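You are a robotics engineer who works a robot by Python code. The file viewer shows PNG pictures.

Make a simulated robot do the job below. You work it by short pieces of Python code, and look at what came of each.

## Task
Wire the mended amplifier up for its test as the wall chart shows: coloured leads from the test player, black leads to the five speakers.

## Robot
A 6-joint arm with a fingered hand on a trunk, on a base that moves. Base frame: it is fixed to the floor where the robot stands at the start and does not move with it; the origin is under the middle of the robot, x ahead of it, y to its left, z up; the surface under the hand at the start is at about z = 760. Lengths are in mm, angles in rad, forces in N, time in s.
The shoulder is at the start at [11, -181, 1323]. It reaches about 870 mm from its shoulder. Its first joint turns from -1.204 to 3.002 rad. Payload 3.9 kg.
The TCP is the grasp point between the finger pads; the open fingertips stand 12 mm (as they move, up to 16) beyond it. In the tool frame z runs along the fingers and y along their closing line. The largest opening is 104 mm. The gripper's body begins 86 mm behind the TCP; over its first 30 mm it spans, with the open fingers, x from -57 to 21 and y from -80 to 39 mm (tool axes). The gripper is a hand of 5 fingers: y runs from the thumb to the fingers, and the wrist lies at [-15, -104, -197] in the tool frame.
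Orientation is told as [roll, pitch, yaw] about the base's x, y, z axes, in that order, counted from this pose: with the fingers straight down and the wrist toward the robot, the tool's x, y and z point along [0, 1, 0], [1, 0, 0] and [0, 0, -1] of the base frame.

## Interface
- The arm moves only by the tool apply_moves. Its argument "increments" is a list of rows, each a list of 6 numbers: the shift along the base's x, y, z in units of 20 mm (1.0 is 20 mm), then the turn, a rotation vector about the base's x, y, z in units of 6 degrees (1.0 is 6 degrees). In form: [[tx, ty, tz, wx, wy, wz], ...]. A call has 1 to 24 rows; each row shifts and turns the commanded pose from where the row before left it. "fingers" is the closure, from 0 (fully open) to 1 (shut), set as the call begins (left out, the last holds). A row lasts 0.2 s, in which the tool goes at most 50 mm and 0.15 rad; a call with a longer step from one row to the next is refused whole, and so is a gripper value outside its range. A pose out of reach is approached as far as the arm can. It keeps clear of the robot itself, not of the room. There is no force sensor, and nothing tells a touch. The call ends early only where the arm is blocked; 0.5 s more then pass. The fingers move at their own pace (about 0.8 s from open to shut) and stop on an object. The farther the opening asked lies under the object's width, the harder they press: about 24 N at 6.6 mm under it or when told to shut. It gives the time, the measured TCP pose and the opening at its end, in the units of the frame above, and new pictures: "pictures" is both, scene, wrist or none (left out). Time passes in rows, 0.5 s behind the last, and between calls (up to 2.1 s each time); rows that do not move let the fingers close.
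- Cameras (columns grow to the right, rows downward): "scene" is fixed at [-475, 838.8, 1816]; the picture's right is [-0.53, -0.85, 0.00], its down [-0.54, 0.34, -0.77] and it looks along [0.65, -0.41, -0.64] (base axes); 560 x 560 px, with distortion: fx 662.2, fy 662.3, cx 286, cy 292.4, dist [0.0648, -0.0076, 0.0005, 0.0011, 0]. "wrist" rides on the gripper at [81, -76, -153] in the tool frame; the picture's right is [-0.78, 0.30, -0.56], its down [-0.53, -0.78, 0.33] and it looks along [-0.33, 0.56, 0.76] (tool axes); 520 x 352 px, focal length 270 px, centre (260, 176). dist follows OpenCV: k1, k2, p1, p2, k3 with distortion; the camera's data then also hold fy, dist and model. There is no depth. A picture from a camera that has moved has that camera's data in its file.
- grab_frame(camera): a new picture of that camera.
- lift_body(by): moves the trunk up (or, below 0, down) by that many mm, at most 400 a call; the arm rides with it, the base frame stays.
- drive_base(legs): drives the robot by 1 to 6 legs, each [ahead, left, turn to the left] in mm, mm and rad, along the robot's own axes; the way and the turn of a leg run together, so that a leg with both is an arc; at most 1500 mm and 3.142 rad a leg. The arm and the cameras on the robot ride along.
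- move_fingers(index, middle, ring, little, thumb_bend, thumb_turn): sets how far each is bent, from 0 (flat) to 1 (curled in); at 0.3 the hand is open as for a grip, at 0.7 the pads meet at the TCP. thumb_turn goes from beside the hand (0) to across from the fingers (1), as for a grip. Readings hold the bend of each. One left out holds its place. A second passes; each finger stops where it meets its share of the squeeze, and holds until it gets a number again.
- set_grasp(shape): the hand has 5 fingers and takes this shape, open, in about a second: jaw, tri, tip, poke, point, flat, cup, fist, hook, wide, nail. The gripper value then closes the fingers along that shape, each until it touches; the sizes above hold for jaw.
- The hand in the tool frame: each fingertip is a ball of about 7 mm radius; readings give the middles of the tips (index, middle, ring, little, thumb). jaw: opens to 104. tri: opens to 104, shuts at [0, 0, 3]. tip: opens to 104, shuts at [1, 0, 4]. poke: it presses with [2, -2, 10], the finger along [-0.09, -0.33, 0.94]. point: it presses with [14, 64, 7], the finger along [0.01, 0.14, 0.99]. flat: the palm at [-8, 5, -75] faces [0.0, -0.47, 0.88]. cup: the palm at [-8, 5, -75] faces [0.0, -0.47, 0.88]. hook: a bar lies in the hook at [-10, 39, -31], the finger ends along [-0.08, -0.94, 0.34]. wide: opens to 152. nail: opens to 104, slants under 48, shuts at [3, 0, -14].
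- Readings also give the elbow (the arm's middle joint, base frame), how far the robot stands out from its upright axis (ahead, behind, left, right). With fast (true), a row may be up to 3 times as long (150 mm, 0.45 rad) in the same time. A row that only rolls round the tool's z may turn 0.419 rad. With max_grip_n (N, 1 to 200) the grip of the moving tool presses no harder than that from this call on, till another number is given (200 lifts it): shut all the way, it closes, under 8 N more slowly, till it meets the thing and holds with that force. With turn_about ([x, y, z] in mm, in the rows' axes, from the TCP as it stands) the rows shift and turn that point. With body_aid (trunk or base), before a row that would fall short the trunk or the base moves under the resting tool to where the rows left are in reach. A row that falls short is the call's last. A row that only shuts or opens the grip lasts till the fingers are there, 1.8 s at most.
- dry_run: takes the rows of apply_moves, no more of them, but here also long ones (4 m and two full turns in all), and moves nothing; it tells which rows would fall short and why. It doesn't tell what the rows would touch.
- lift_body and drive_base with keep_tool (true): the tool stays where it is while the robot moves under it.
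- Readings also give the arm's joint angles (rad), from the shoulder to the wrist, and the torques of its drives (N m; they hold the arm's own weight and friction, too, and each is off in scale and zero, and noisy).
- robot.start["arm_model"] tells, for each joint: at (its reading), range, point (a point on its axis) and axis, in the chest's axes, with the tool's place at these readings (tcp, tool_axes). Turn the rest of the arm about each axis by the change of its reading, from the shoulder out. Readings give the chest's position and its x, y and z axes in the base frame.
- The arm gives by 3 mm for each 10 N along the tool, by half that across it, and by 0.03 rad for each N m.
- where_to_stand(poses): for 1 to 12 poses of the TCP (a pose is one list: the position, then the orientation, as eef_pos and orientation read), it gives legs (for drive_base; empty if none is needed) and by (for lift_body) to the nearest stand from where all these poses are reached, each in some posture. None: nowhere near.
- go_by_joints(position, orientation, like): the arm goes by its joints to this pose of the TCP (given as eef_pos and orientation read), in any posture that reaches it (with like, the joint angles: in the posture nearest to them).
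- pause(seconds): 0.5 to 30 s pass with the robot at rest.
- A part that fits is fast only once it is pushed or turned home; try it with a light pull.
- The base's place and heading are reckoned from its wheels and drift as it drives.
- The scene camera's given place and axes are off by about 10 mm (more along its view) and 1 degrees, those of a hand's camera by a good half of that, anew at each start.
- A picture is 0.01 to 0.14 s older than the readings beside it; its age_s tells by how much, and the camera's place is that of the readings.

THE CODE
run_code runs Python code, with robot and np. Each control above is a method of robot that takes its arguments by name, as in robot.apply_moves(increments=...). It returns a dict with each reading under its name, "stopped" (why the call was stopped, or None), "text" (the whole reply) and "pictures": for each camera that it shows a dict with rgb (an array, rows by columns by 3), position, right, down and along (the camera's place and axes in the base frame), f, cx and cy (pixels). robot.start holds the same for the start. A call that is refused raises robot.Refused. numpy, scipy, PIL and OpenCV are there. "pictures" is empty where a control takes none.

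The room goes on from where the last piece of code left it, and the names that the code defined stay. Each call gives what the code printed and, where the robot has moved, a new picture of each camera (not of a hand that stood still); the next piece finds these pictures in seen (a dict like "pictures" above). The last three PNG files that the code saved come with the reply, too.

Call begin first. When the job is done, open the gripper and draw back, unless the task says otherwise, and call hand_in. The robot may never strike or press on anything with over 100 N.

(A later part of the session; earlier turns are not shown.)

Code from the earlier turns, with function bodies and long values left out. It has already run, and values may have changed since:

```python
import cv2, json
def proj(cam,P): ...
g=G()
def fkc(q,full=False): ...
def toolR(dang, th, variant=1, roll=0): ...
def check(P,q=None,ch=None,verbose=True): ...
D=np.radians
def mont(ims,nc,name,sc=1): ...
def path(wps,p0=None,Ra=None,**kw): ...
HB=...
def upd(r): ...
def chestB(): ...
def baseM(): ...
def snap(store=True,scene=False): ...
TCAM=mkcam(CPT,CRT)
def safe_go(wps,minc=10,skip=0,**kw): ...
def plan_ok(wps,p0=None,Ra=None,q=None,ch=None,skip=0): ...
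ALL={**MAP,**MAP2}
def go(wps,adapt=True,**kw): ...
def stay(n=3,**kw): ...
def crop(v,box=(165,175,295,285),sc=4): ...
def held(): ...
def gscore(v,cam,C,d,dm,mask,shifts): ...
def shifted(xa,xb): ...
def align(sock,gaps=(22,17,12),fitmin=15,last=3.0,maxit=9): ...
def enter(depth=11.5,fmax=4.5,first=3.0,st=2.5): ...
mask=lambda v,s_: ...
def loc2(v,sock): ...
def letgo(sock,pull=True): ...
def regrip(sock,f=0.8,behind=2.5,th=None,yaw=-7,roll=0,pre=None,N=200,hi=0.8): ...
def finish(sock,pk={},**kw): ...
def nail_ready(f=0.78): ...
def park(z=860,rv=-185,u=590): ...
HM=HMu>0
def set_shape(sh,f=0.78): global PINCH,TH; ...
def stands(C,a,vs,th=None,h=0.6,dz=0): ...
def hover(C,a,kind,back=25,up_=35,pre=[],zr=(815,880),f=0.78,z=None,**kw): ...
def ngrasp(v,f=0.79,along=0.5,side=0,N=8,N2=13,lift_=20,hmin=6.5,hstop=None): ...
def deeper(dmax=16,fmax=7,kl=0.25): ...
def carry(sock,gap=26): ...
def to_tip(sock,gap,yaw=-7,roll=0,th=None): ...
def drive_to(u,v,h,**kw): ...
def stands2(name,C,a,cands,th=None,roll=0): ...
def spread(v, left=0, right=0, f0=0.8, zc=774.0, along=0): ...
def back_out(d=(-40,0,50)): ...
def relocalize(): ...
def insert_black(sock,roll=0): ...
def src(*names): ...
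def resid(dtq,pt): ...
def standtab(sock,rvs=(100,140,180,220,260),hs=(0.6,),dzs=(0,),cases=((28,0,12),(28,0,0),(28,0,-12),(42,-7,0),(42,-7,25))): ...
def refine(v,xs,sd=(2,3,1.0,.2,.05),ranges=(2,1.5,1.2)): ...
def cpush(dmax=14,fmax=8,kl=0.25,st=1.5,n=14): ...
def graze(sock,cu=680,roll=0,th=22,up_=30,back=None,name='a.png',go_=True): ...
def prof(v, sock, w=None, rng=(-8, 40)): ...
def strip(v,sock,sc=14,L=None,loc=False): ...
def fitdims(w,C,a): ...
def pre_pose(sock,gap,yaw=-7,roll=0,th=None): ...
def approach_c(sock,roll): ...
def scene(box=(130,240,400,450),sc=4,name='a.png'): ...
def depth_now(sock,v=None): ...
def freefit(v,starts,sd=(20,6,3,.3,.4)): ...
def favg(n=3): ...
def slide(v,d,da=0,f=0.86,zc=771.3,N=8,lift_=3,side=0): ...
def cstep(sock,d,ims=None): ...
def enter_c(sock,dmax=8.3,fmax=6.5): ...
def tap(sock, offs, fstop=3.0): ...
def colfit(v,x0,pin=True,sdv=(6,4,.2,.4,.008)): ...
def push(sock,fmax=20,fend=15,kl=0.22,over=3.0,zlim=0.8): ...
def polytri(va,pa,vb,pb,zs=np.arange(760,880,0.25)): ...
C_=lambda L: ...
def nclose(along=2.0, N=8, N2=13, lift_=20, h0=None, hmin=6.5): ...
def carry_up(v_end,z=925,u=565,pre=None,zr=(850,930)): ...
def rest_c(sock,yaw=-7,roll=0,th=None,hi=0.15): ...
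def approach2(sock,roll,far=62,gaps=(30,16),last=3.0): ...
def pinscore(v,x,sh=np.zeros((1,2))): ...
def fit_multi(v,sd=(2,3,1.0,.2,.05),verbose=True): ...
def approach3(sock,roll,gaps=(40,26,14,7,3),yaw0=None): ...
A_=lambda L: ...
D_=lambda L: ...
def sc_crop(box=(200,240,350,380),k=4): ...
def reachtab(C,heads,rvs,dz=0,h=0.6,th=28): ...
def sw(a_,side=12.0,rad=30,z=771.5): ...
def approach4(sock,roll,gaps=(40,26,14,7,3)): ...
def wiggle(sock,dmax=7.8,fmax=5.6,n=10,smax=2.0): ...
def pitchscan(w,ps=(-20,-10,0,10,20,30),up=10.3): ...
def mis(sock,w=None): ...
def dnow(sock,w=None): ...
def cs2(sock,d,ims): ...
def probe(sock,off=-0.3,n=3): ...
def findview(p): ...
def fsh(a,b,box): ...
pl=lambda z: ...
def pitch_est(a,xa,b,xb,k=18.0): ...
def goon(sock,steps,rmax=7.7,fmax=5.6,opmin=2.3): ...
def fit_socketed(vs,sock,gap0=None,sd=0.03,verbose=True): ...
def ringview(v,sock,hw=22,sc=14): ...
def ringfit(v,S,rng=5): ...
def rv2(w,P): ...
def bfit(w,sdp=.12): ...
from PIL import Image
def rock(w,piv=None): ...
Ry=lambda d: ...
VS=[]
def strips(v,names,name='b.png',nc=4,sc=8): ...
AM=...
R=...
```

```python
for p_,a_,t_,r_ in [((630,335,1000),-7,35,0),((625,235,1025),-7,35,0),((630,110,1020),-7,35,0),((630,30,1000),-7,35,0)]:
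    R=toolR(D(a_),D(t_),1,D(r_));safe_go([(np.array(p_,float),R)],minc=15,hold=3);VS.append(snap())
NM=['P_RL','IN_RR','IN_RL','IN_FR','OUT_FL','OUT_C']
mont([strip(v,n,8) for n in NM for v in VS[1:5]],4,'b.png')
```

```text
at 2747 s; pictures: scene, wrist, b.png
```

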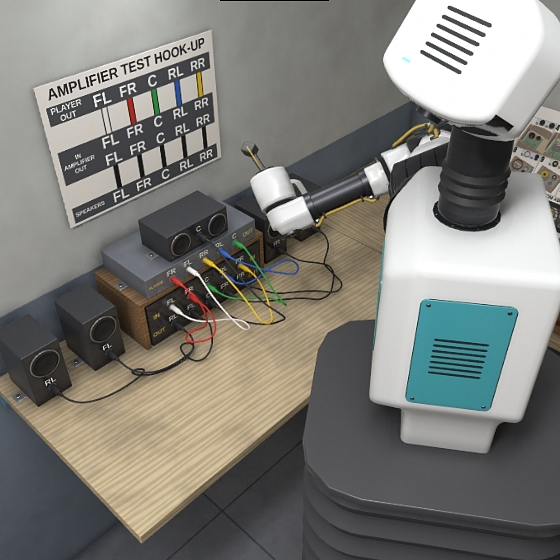

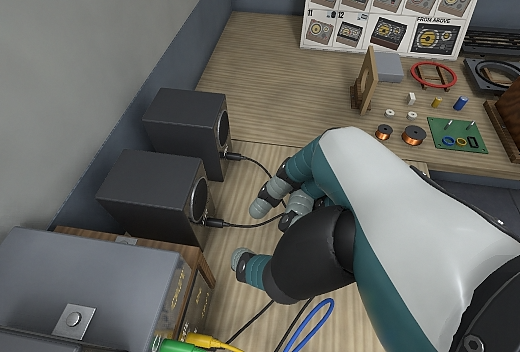

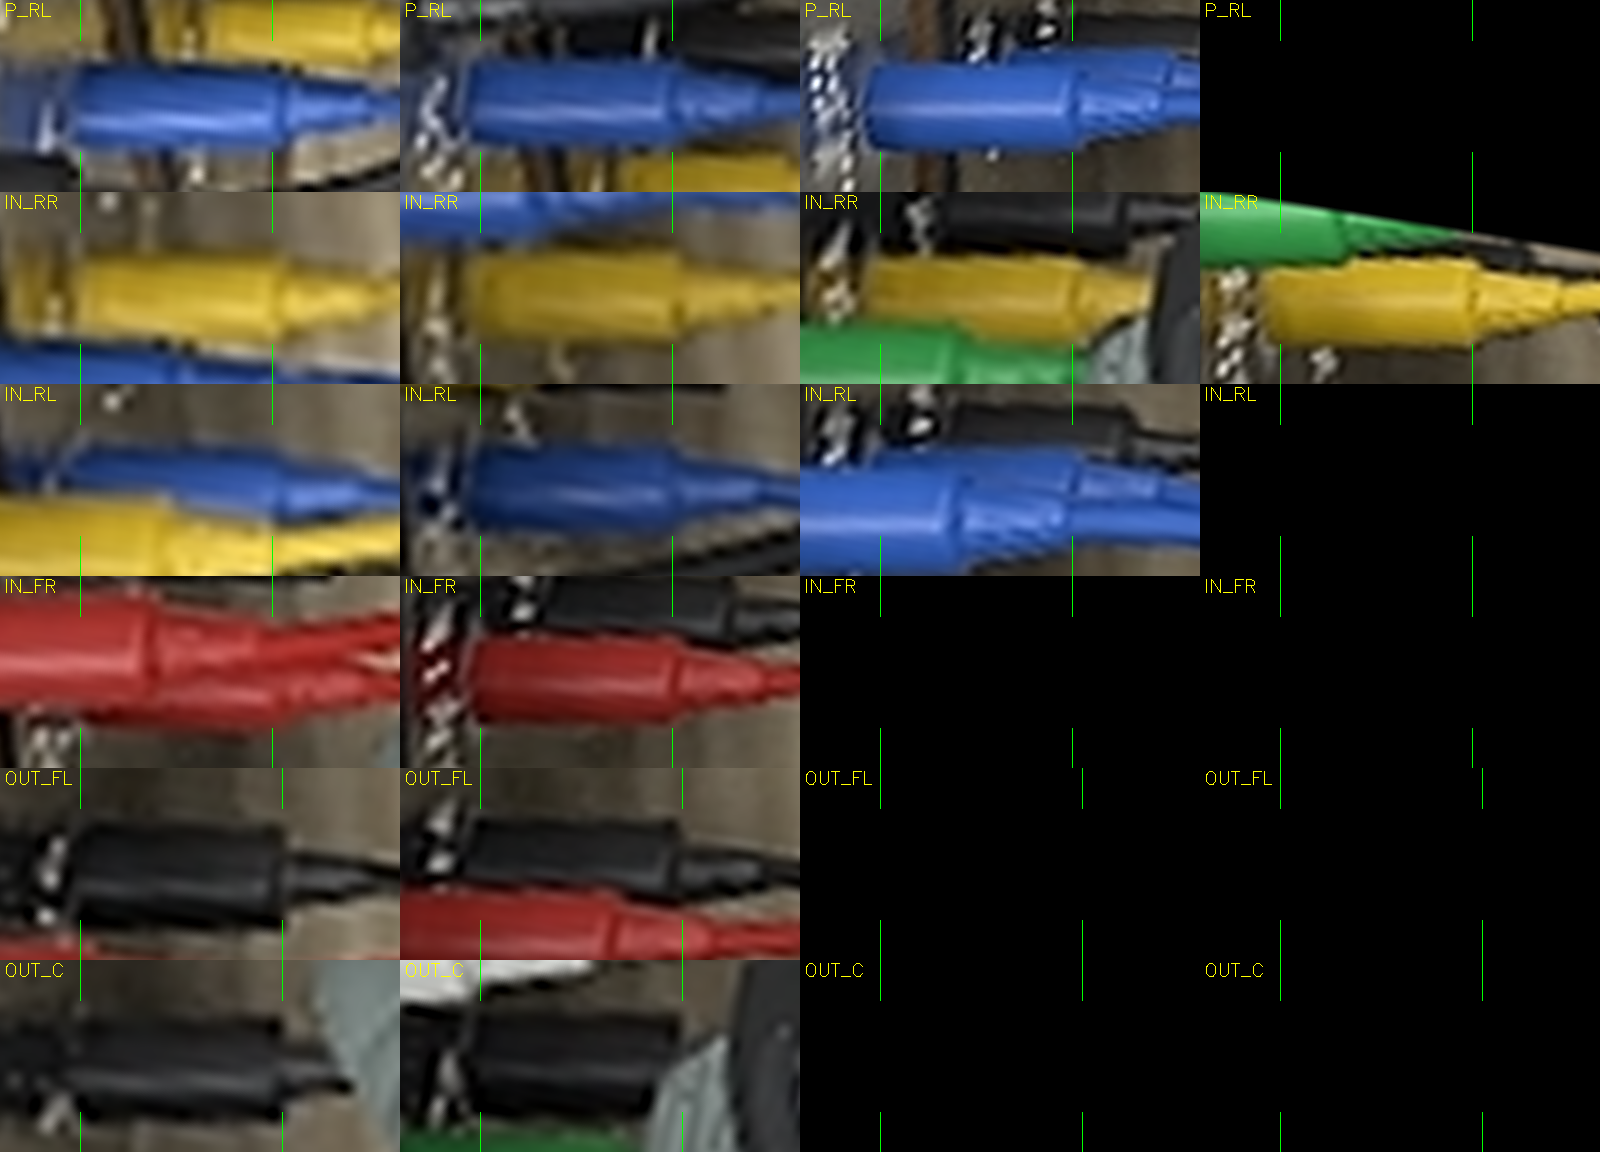

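```python
for p_,a_,t_,r_ in [((650,-50,920),-7,30,0),((650,-150,900),-7,30,0)]:
    R=toolR(D(a_),D(t_),1,D(r_))
    wps=[(np.array(p_,float),R)]
    if p_[1]==-50: wps=[(np.array([640,-50,990.]),R)]+wps
    m,cl,q=plan_ok(wps);print(m,cl)
    if m>0.05 and cl[0]>15: go(wps,hold=3);VS.append(snap())
mont([strip(v,n,10) for n in ['S_FR','S_RR'] for v in VS[-3:]],3,'b.png')
```

```text
-9 (1000000000.0,)
-9 (1000000000.0,)
at 2747 s; pictures: b.png
```

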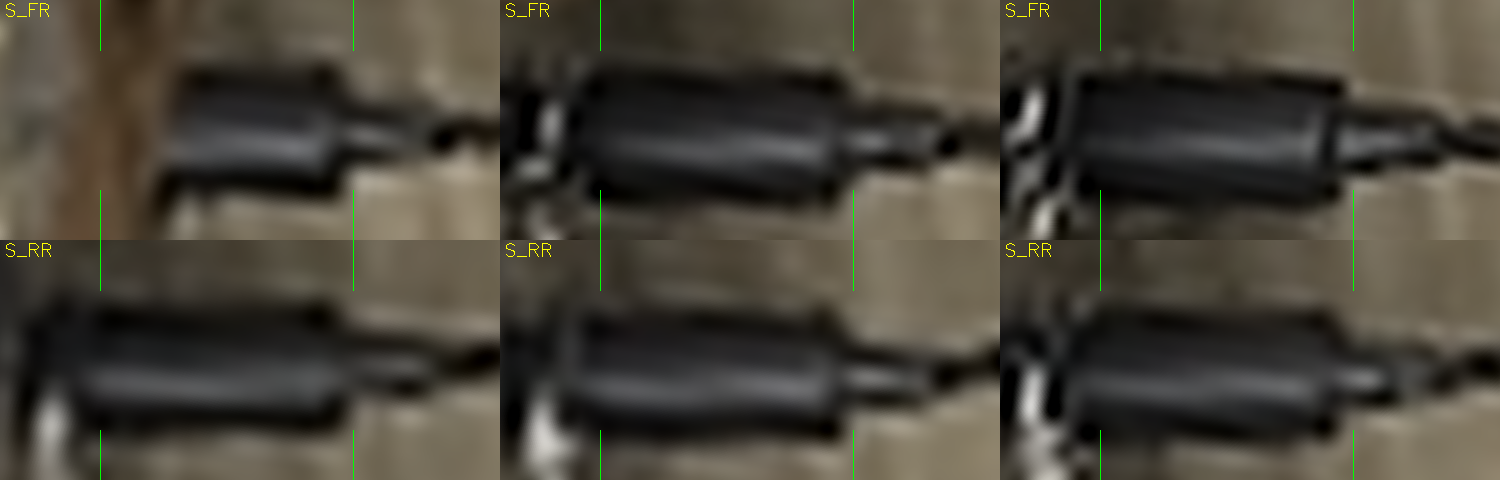

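```python
Rm=toolR(D(-7),D(40),1,0);pm=np.array([600,200,1040.])
m,cl,qm=plan_ok([(np.array([600,30,1040.]),Rm),(pm,Rm)]);print(m,cl,qm)
rng=np.random.default_rng(1);res=[]
def camof(p,R):
    c=dict(TCAM);c['position']=p+R@TCAM['position']
    for k in ('right','down','along'): c[k]=R@TCAM[k]
    return c
import time;t0=time.time()
for i in range(3000):
    p=np.array([rng.uniform(560,660),rng.uniform(380,560),rng.uniform(870,1000)]);a_=rng.uniform(-20,50);t_=rng.uniform(20,60);r_=rng.uniform(10,70)
    R=toolR(D(a_),D(t_),1,D(r_));c=camof(p,R);ok=True;sc=0
    for n in ('S_FL','S_RL'):
        P=np.array([ALL[n],ALL[n]-[40,0,0]]);uv=proj(c,P)
        if (uv<15).any() or (uv[:,0]>505).any() or (uv[:,1]>337).any() or any(HM[int(y),int(x)] for x,y in uv): ok=False;break
        sc+=1/np.linalg.norm(uv[1]-uv[0])
    if not ok or c['position'][0]>700: continue
    res.append((sc,p,a_,t_,r_))
res.sort(key=lambda a:a[0]);print(len(res));out=[]
for sc,p,a_,t_,r_ in res[:150]:
    R=toolR(D(a_),D(t_),1,D(r_));wps=[(np.array([p[0],p[1]-20,1030]),R),(p,R)]
    m,cl,q=plan_ok(wps,pm,Rm,qm)
    if m>0.08 and cl[0]>25: out.append(wps);print('%.1f px/40mm'%(2/sc),p,round(a_),round(t_),round(r_),'%.2f'%m,cl,q)
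    if len(out)>4 or time.time()-t0>50: break
```

```text
-9 (1000000000.0,) [-0.51  1.24  0.    1.89  0.32 -1.6   2.98]
1885
at 2747 s; pictures: none, as the robot has not moved
```

```python
Rm=toolR(D(-7),D(35),1,0);pm=np.array([620,235,1030.])
pre=[(np.array([630,110,1020.]),Rm),(pm,Rm)]
m,cl,qm=plan_ok(pre);print(m,cl,qm,g.q)
out=[];t0=time.time()
if m>-5:
  for sc,p,a_,t_,r_ in res[:600]:
    R=toolR(D(a_),D(t_),1,D(r_));wps=[(np.array([p[0],p[1]-20,1030]),R),(p,R)]
    m,cl,q=plan_ok(wps,pm,Rm,qm)
    if m>0.08 and cl[0]>25: out.append(wps);print('%.1f px/40mm'%(2/sc),p,round(a_),round(t_),round(r_),'%.2f'%m,cl,q)
    if len(out)>4 or time.time()-t0>50: break
```

```text
0.08735729720919605 (43.5, 1, 28) [ 0.25  0.25  0.    1.72 -0.66 -1.91  2.19] [-0.51  1.24  0.    1.89  0.32 -1.6   2.98]
44.6 px/40mm [636.29 543.38 885.35] 38 38 65 0.08 (48.7, 3, 3) [ 0.43  0.15  0.    1.25  0.54 -1.19  1.95]
44.4 px/40mm [645.29 533.18 871.47] 39 41 62 0.09 (38.1, 2, 14) [ 0.42  0.16  0.    1.2   0.5  -1.12  1.92]
42.0 px/40mm [643.22 543.9  887.76] 35 45 63 0.10 (51.3, 2, 3) [ 0.37  0.1   0.    1.31  0.37 -1.08  2.12]
41.7 px/40mm [638.69 550.21 883.65] 30 24 48 0.09 (40.4, 3, 3) [ 0.54  0.04  0.    1.13  0.15 -1.33  1.92]
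41.3 px/40mm [654.3  554.41 912.59] 30 40 69 0.09 (43.3, 2, 3) [ 0.43  0.13  0.    1.3   0.47 -1.15  2.17]
at 2747 s; pictures: none, as the robot has not moved
```

```python
CZ=[([470,40,760],[700,360,925]),([430,130,760],[705,260,982]),([520,340,760],[725,620,815])]
def cordclear(wps,p0=None,Ra=None,q=None):
    q=g.q.copy() if q is None else q;best=(1e9,)
    cp,cR=chestB()
    for w in path(wps,p0,Ra):
        m,q=check([w],q,None,verbose=False);p,R=w
        A=[p+R@np.array(a) for a,r in HB];rr=[r for a,r in HB]
        _,_,J,_=fkc(q,True);J=cp+J@cR.T
        for t in np.linspace(0,1,6): A.append(J[2]+(J[4]-J[2])*t);rr.append(70)
        A=np.array(A);lo=np.array([b[0] for b in CZ],float);hi=np.array([b[1] for b in CZ],float)
        d=np.linalg.norm(np.maximum(np.maximum(lo[None]-A[:,None],A[:,None]-hi[None]),0),axis=2)-np.array(rr)[:,None]
        i,j=np.unravel_index(d.argmin(),d.shape)
        if d[i,j]<best[0]: best=(round(d[i,j],1),i,j,A[i].round())
    return best
print(cordclear(pre))
for w in out: print(cordclear(w,pm,Rm,qm))
```

```text
(np.float64(26.3), np.int64(1), np.int64(1), array([ 632.,  125., 1020.]))
(np.float64(24.4), np.int64(2), np.int64(2), array([651., 491., 859.]))
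(np.float64(13.0), np.int64(2), np.int64(2), array([660., 480., 848.]))
(np.float64(26.5), np.int64(4), np.int64(2), array([593., 460., 864.]))
(np.float64(34.9), np.int64(0), np.int64(1), array([ 621.,  250., 1029.]))
(np.float64(34.4), np.int64(0), np.int64(1), array([ 622.,  247., 1028.]))
at 2747 s; pictures: none, as the robot has not moved
```

```python
safe_go(pre,minc=20,hold=2);safe_go(out[4][:1],minc=20,hold=2);va=snap();safe_go(out[4][1:],minc=20,hold=3);vb=snap()
mont([strip(v,n,12) for n in ['S_FL','S_RL'] for v in (va,vb)],2,'b.png')
```

```text
at 2754 s; pictures: scene, wrist, b.png
```

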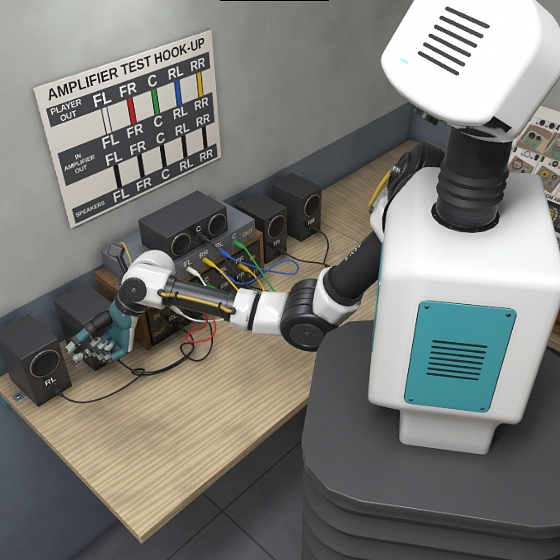

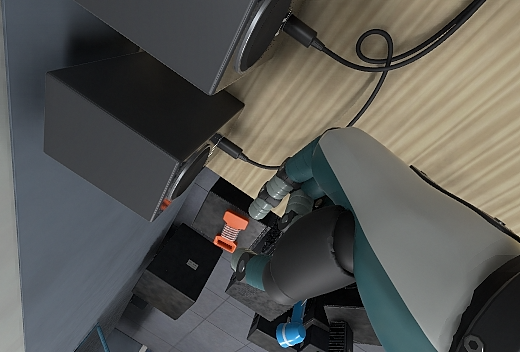

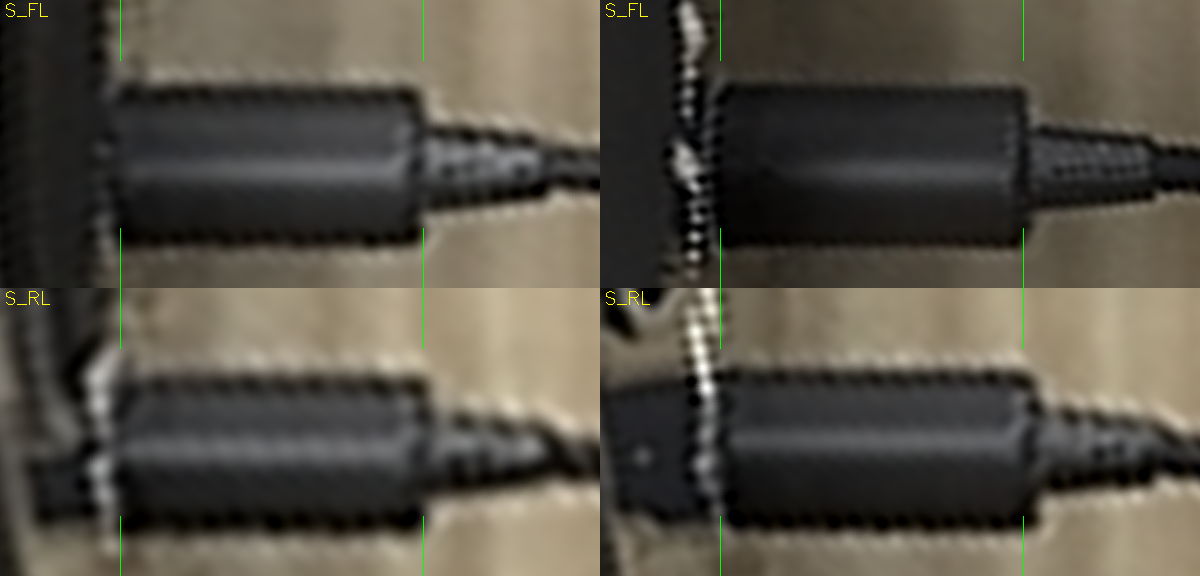

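```python
safe_go(out[4][:1],minc=20,hold=2)
def bestview(pts,box,ar=(-30,50),tr=(15,60),rr=(-30,70),n=2500,zt=1030,k=3,seed=0):
    rng=np.random.default_rng(seed);res=[];pts=np.array(pts,float)
    for i in range(n):
        p=np.array([rng.uniform(*b) for b in box]);a_=rng.uniform(*ar);t_=rng.uniform(*tr);r_=rng.uniform(*rr)
        R=toolR(D(a_),D(t_),1,D(r_));c=camof(p,R);uv=proj(c,pts)
        if ((pts-c['position'])@c['along']<30).any() or (uv<12).any() or (uv[:,0]>508).any() or (uv[:,1]>340).any() or any(HM[int(y),int(x)] for x,y in uv): continue
        if c['position'][0]>680: continue
        res.append((np.linalg.norm(pts-c['position'],axis=1).mean(),p,a_,t_,r_))
    res.sort(key=lambda a:a[0]);o=[];t0=time.time();print(len(res))
    for sc,p,a_,t_,r_ in res[:400]:
        R=toolR(D(a_),D(t_),1,D(r_));wps=[(np.array([p[0],p[1],max(p[2],zt)]),R),(p,R)]
        m,cl,q=plan_ok(wps)
        if m>0.08 and cl[0]>25:
            cc=cordclear(wps)
            if cc[0]>20: o.append(wps);print('%.0f'%sc,p,round(a_),round(t_),round(r_),'%.2f'%m,cl,cc[0])
        if len(o)>=k or time.time()-t0>40: break
    return o
o=bestview([[680,300,792],[680,248,792],[600,250,765],[580,330,765],[580,400,765],[660,400,765],[690,456,785],[620,300,765]],[(500,640),(330,520),(880,1000)])
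Image.fromarray(cv2.resize(va['rgb'],None,fx=2,fy=2,interpolation=cv2.INTER_CUBIC)).save('b.png')
```

```text
313
406 [510.23 404.38 975.8 ] 33 36 42 0.20 (88.4, 3, 1) 27.0
426 [525.21 405.37 987.56] 29 31 31 0.09 (88.8, 3, 1) 39.0
at 2755 s; pictures: scene, wrist, b.png
```

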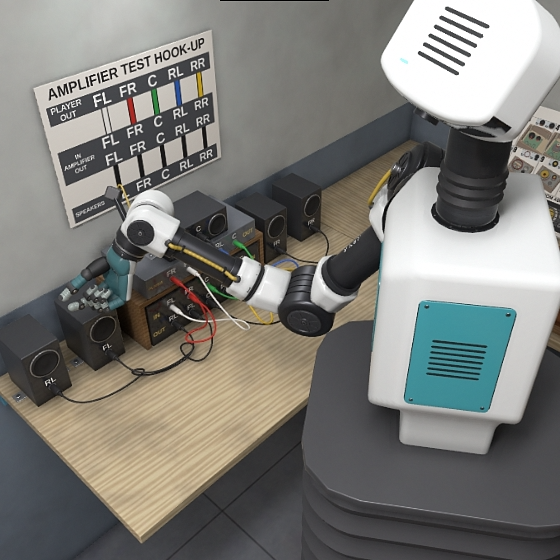

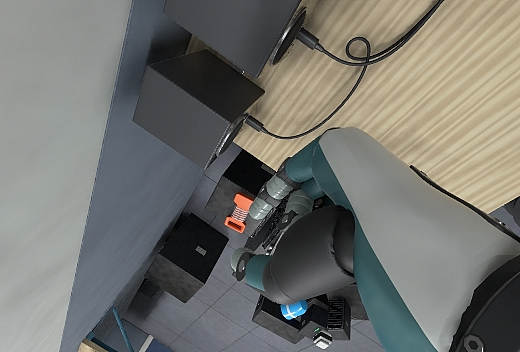

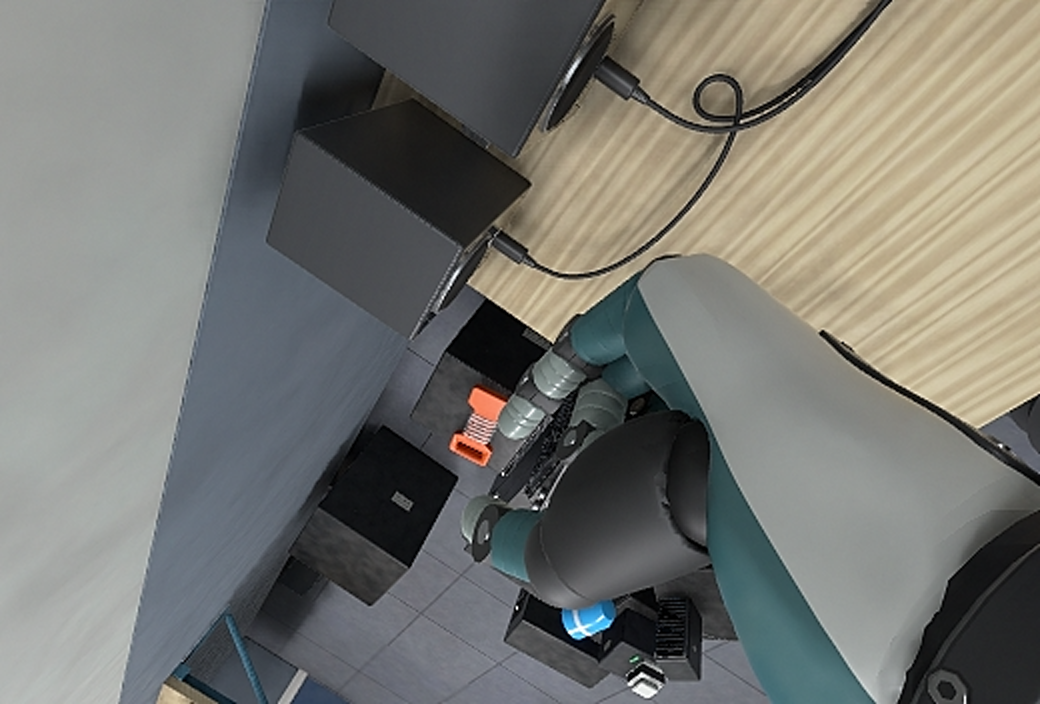

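```python
safe_go(o[0],minc=20,hold=3);vc=snap()
Image.fromarray(cv2.resize(vc['rgb'],None,fx=3,fy=3,interpolation=cv2.INTER_CUBIC)).save('b.png')
```

```text
at 2759 s; pictures: scene, wrist, b.png
```

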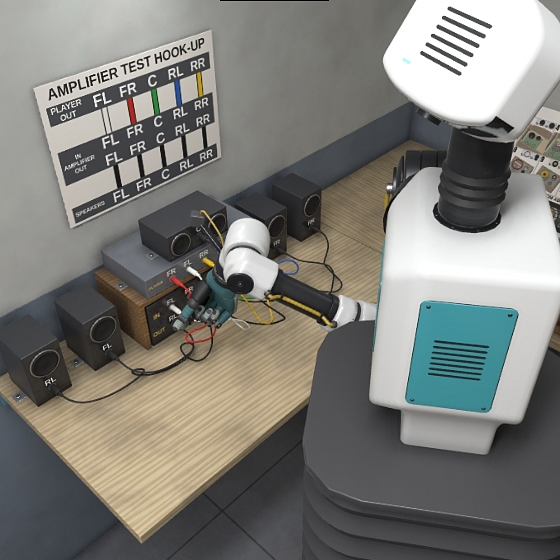

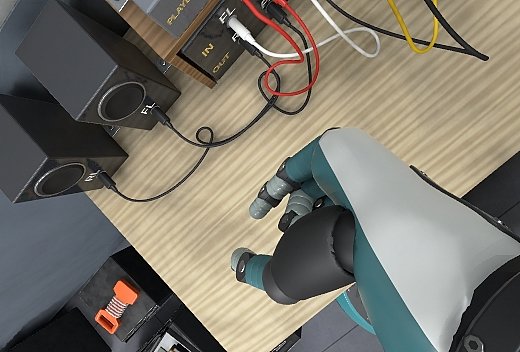

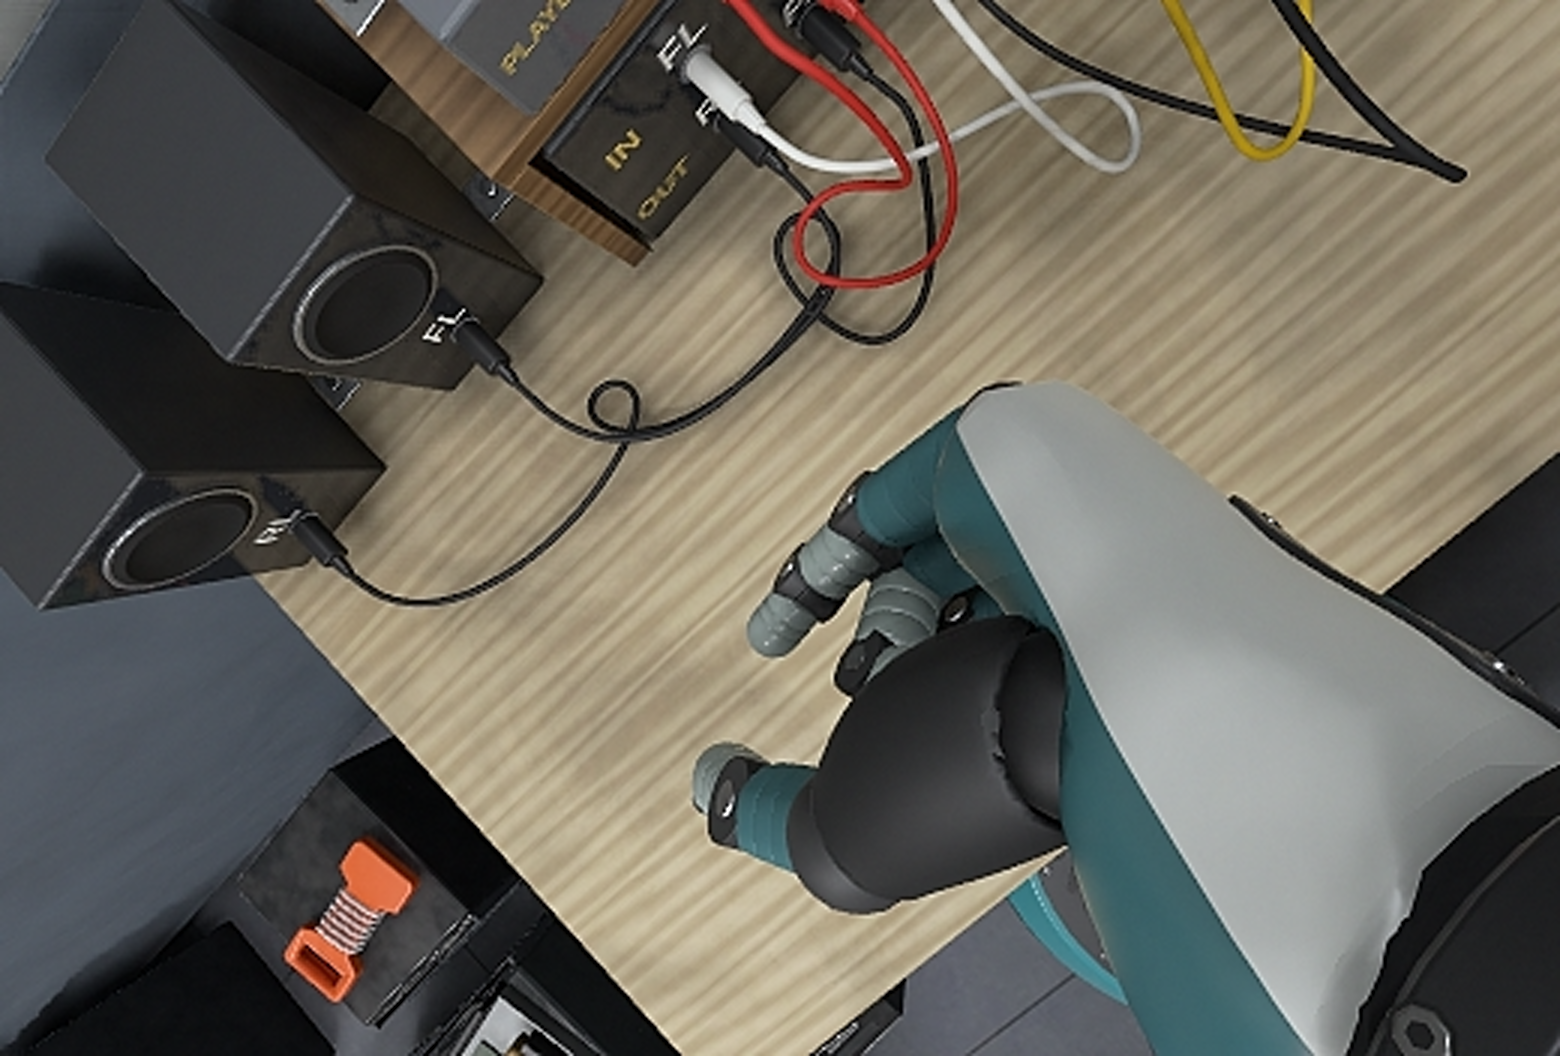

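```python
safe_go([(g.cp*[1,1,0]+[0,0,1040],g.cR)],minc=20,hold=1)
pts=[[660,144,792],[660,92,792],[690,-64,785],[690,-199,785],[520,100,765],[520,-50,765],[560,-150,765]]
o=bestview(pts,[(430,600),(-50,260),(940,1080)],ar=(-40,50),tr=(15,65),rr=(-30,50),zt=1040,k=4,n=4000)
```

```text
292
at 2760 s; pictures: scene, wrist
```

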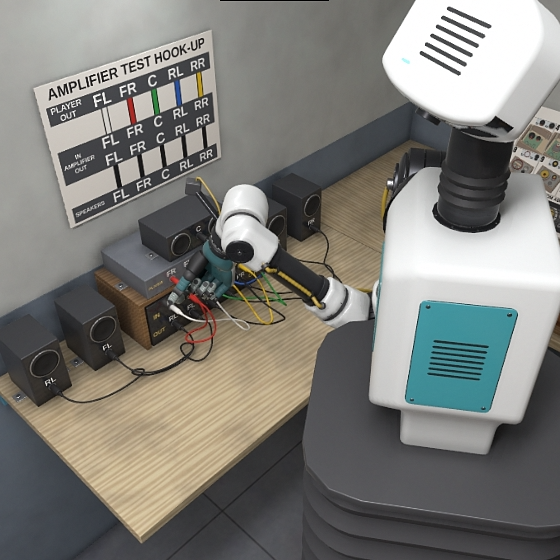

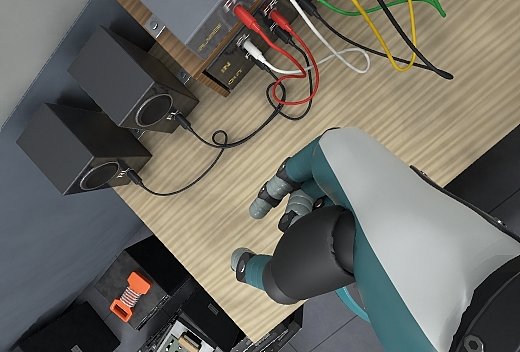

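```python
print(g.cp,g.q)
for tgt in [(540,250,1060),(540,150,1060),(540,60,1040),(540,-20,1000)]:
  for a_,t_,r_ in [(33,36,42),(15,36,30),(0,40,20),(-7,40,0),(10,45,10),(20,50,20)]:
    R=toolR(D(a_),D(t_),1,D(r_));wps=[(np.array([560,300,1060.]),R),(np.array(tgt,float),R)];m,cl,q=plan_ok(wps)
    if m>0.03: print(tgt,a_,t_,r_,'%.2f'%m,cl,cordclear(wps)[0],[np.round(x).tolist() for x in proj(camof(wps[-1][0],R),np.array(pts,float))])
```

```text
[ 510.05  404.41 1039.99] [ 0.04  0.23  0.    2.33  0.19 -1.86  2.15]
(540, 250, 1060) 10 45 10 0.11 (131.6, 0, 28) 56.2 [[253.0, 199.0], [264.0, 175.0], [281.0, 113.0], [303.0, 70.0], [335.0, 207.0], [358.0, 141.0], [352.0, 101.0]]
(540, 250, 1060) 20 50 20 0.10 (126.6, 2, 28) 50.2 [[280.0, 168.0], [293.0, 144.0], [318.0, 74.0], [348.0, 20.0], [365.0, 182.0], [402.0, 109.0], [402.0, 59.0]]
at 2760 s; pictures: none, as the robot has not moved
```

```python
R=toolR(D(20),D(50),1,D(20));safe_go([(np.array([560,300,1060.]),R),(np.array([540,250,1060.]),R)],minc=30,hold=3);vd=snap()
Image.fromarray(cv2.resize(vd['rgb'],None,fx=3,fy=3,interpolation=cv2.INTER_CUBIC)).save('b.png');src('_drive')
```

```text
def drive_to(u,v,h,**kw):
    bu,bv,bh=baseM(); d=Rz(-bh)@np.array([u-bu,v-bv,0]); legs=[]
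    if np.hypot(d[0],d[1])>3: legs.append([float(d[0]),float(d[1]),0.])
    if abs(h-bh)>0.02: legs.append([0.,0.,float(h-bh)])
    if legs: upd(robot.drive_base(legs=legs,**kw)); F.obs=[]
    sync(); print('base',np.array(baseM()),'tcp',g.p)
at 2762 s; pictures: scene, wrist, b.png
```

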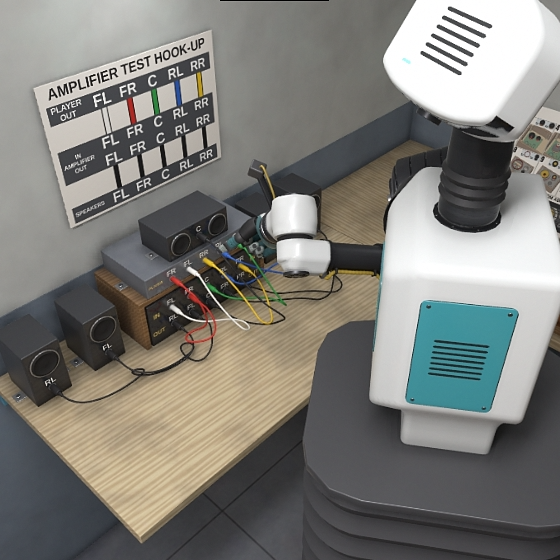

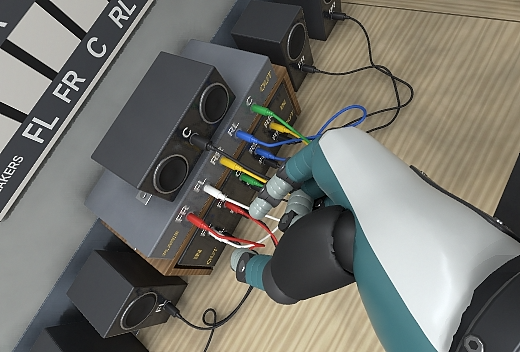

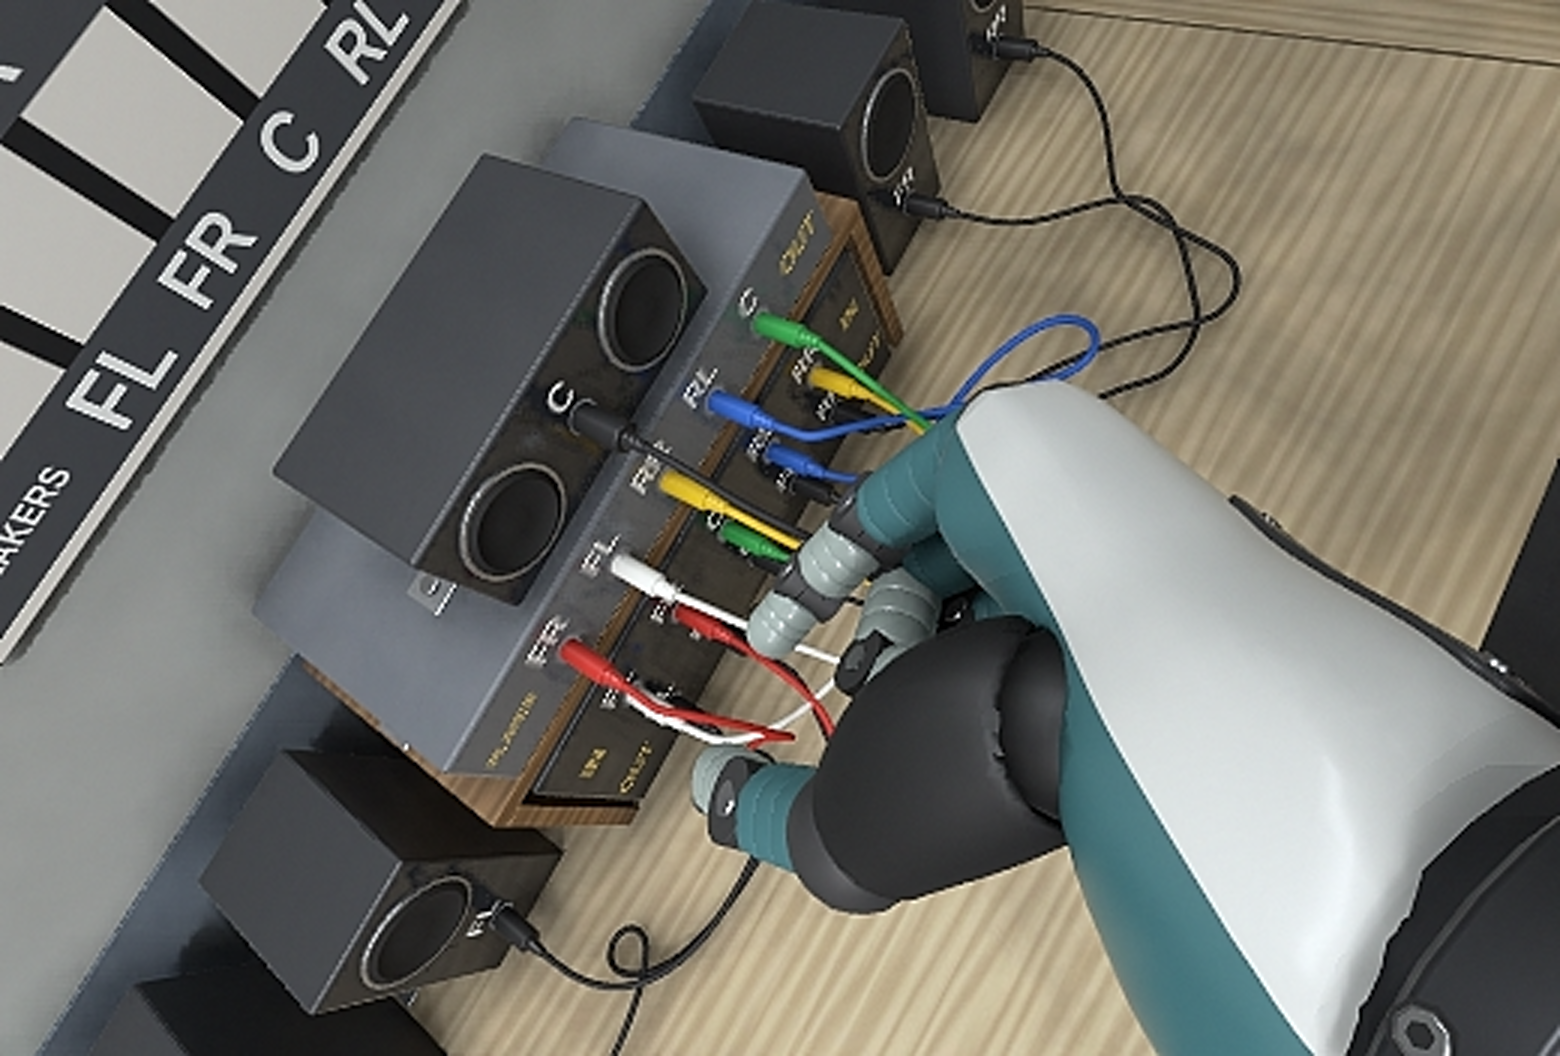

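```python
print(baseM());drive_to(0,150,0.6);ve=snap()
Image.fromarray(cv2.resize(ve['rgb'],None,fx=3,fy=3,interpolation=cv2.INTER_CUBIC)).save('b.png')
```

```text
(np.float64(18.929518237676728), np.float64(375.41562810644547), np.float64(0.6027221513867882))
base [ -2.36 151.56   0.61] tcp [ 519.73   22.7  1060.73]
at 2764 s; pictures: scene, wrist, b.png
```

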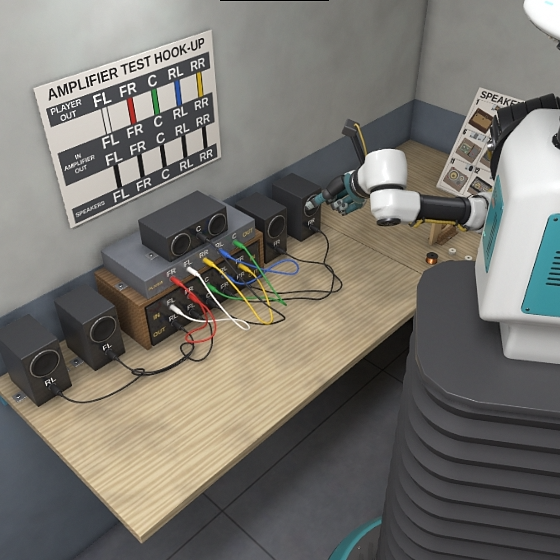

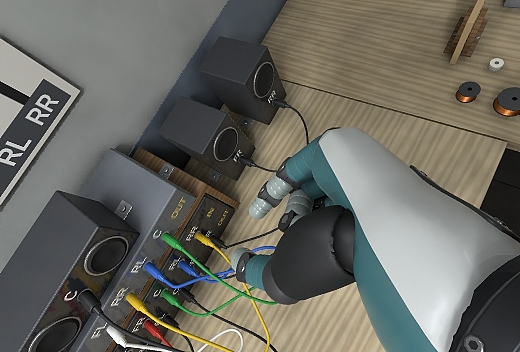

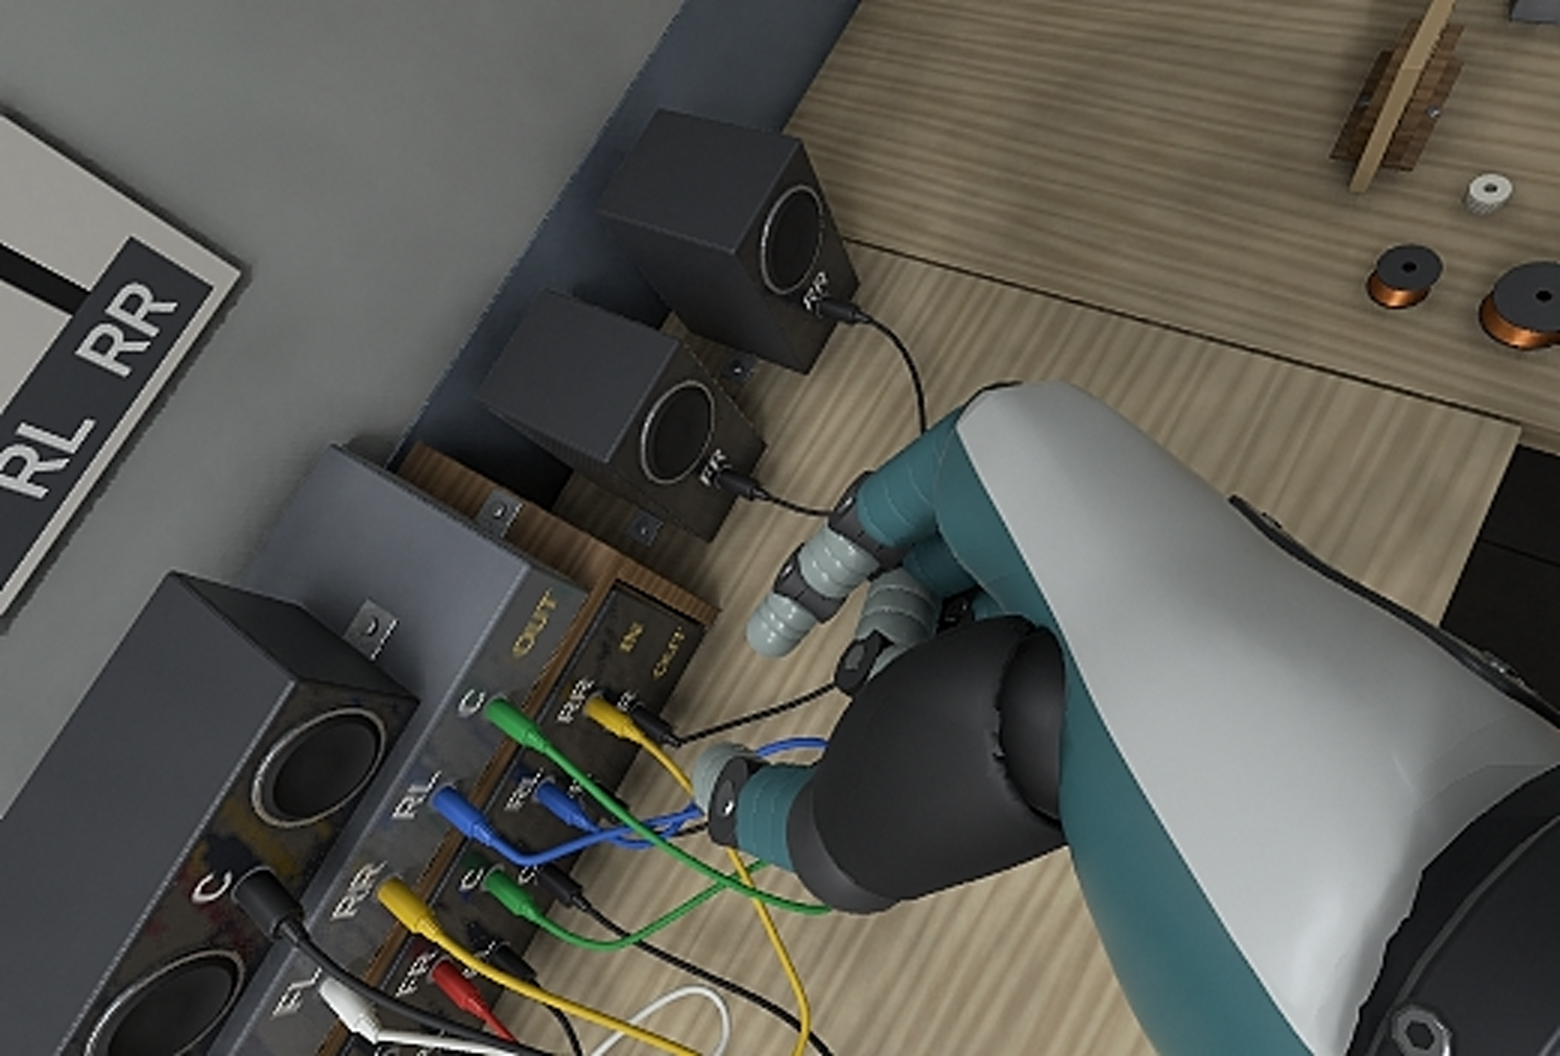

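```python
def onplane(cam,px,z=763):
    d=cam['along']+cam['right']*(px[0]-cam['cx'])/cam['f']+cam['down']*(px[1]-cam['cy'])/cam['f'];return cam['position']+d*(z-cam['position'][2])/d[2]
X=[onplane(vd['cam'],np.array(a)/3) for a in [(1120,198),(1175,225),(1238,270),(1195,325),(1100,395)]];print(np.round(X))
CZ=[([470,20,760],[700,360,925]),([430,130,760],[705,260,982]),([480,-220,760],[725,620,815])]
o=bestview(X[:4],[(400,620),(-160,60),(850,1000)],ar=(-20,70),tr=(10,65),rr=(-20,60),zt=1000,k=4,n=4000)
```

```text
[[ 604. -124.  763.]
 [ 564. -114.  763.]
 [ 519.  -93.  763.]
 [ 527.  -51.  763.]
 [ 557.   11.  763.]]
1158
319 [470.95 -53.62 866.06] 31 15 -9 0.09 (91.8, 1, 5) 25.8
325 [455.06 -44.32 869.97] 24 11 -15 0.10 (94.0, 1, 5) 25.1
325 [449.1  -64.07 865.29] 13 30 -9 0.10 (90.8, 1, 5) 42.5
328 [ 466.55 -101.09  896.16] 23 25 -18 0.10 (119.6, 1, 5) 60.8
at 2764 s; pictures: none, as the robot has not moved
```

```python
safe_go(o[2],minc=30,hold=3);vf=snap()
c=proj(vf['cam'],[X[1]])[0].astype(int);print(c)
x0,y0=max(0,c[0]-80),max(0,c[1]-60)
Image.fromarray(crop(vf,(x0,y0,x0+170,y0+130),8)).save('b.png')
```

```text
[181 197]
at 2767 s; pictures: scene, wrist, b.png
```

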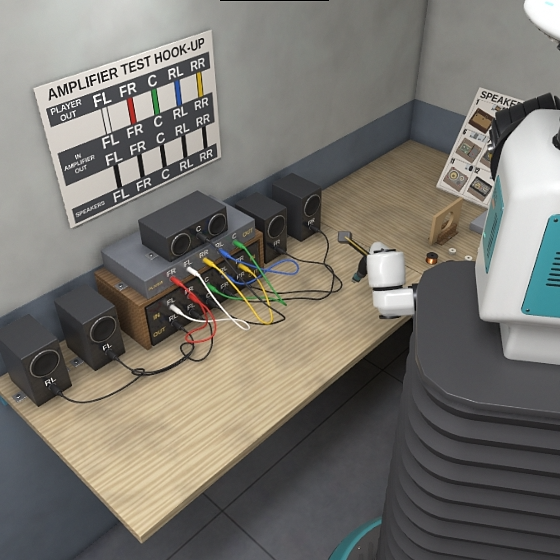

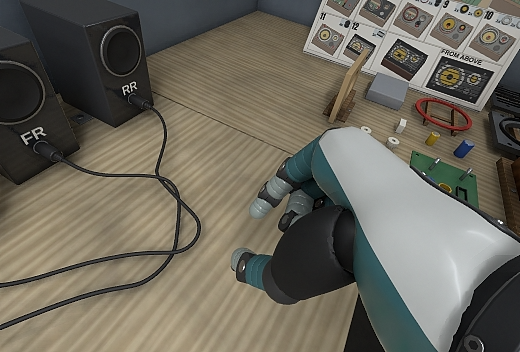

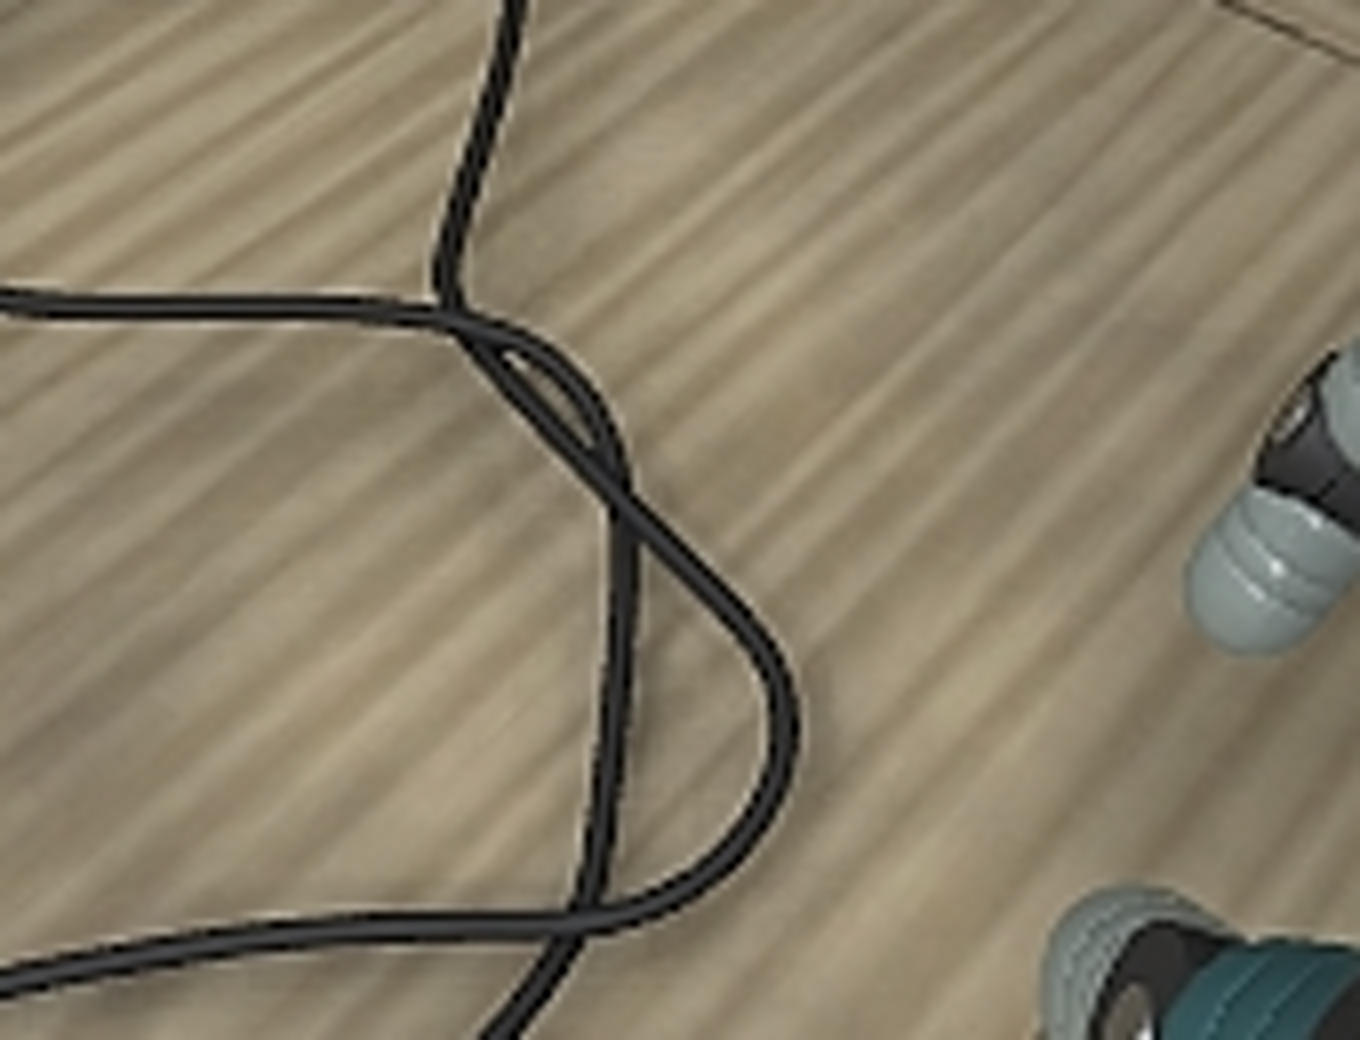

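```python
R=toolR(D(13),D(35),1,0);ok=False
for tgt in [(400,-40,1000),(420,-20,1000),(440,-40,1000),(440,0,980)]:
    wps=[(g.cp+[0,0,70],g.cR),(np.array(tgt,float),R)];m,cl,q=plan_ok(wps);print(tgt,m,cl)
    if m>0.06 and cl[0]>40 and cordclear(wps)[0]>30: go(wps,hold=2);ok=True;break
if ok:
    set_shape('jaw',0);stay(3,fingers=0);upd(robot.pause(seconds=5))
print(g.p,g.tips[[0,4]])
fr=robot.grab_frame(camera='scene')['pictures']['scene']['rgb']
Image.fromarray(cv2.resize(fr[170:420,0:360],None,fx=4,fy=4,interpolation=cv2.INTER_CUBIC)).save('b.png')
Image.fromarray(cv2.resize(fr[20:235,25:230],None,fx=4,fy=4,interpolation=cv2.INTER_CUBIC)).save('c.png')
s0=robot.start['pictures']['scene']['rgb'];Image.fromarray(np.hstack([s0,fr])).save('a.png')
```

```text
(400, -40, 1000) 0.0933379987622005 (113.9, 1, 5)
[ 401.22  -40.62 1000.23] [[  6.6  54.    3.9]
 [ -0.2 -59.9   1.6]]
at 2777 s; pictures: scene, wrist, b.png, c.png, a.png
```

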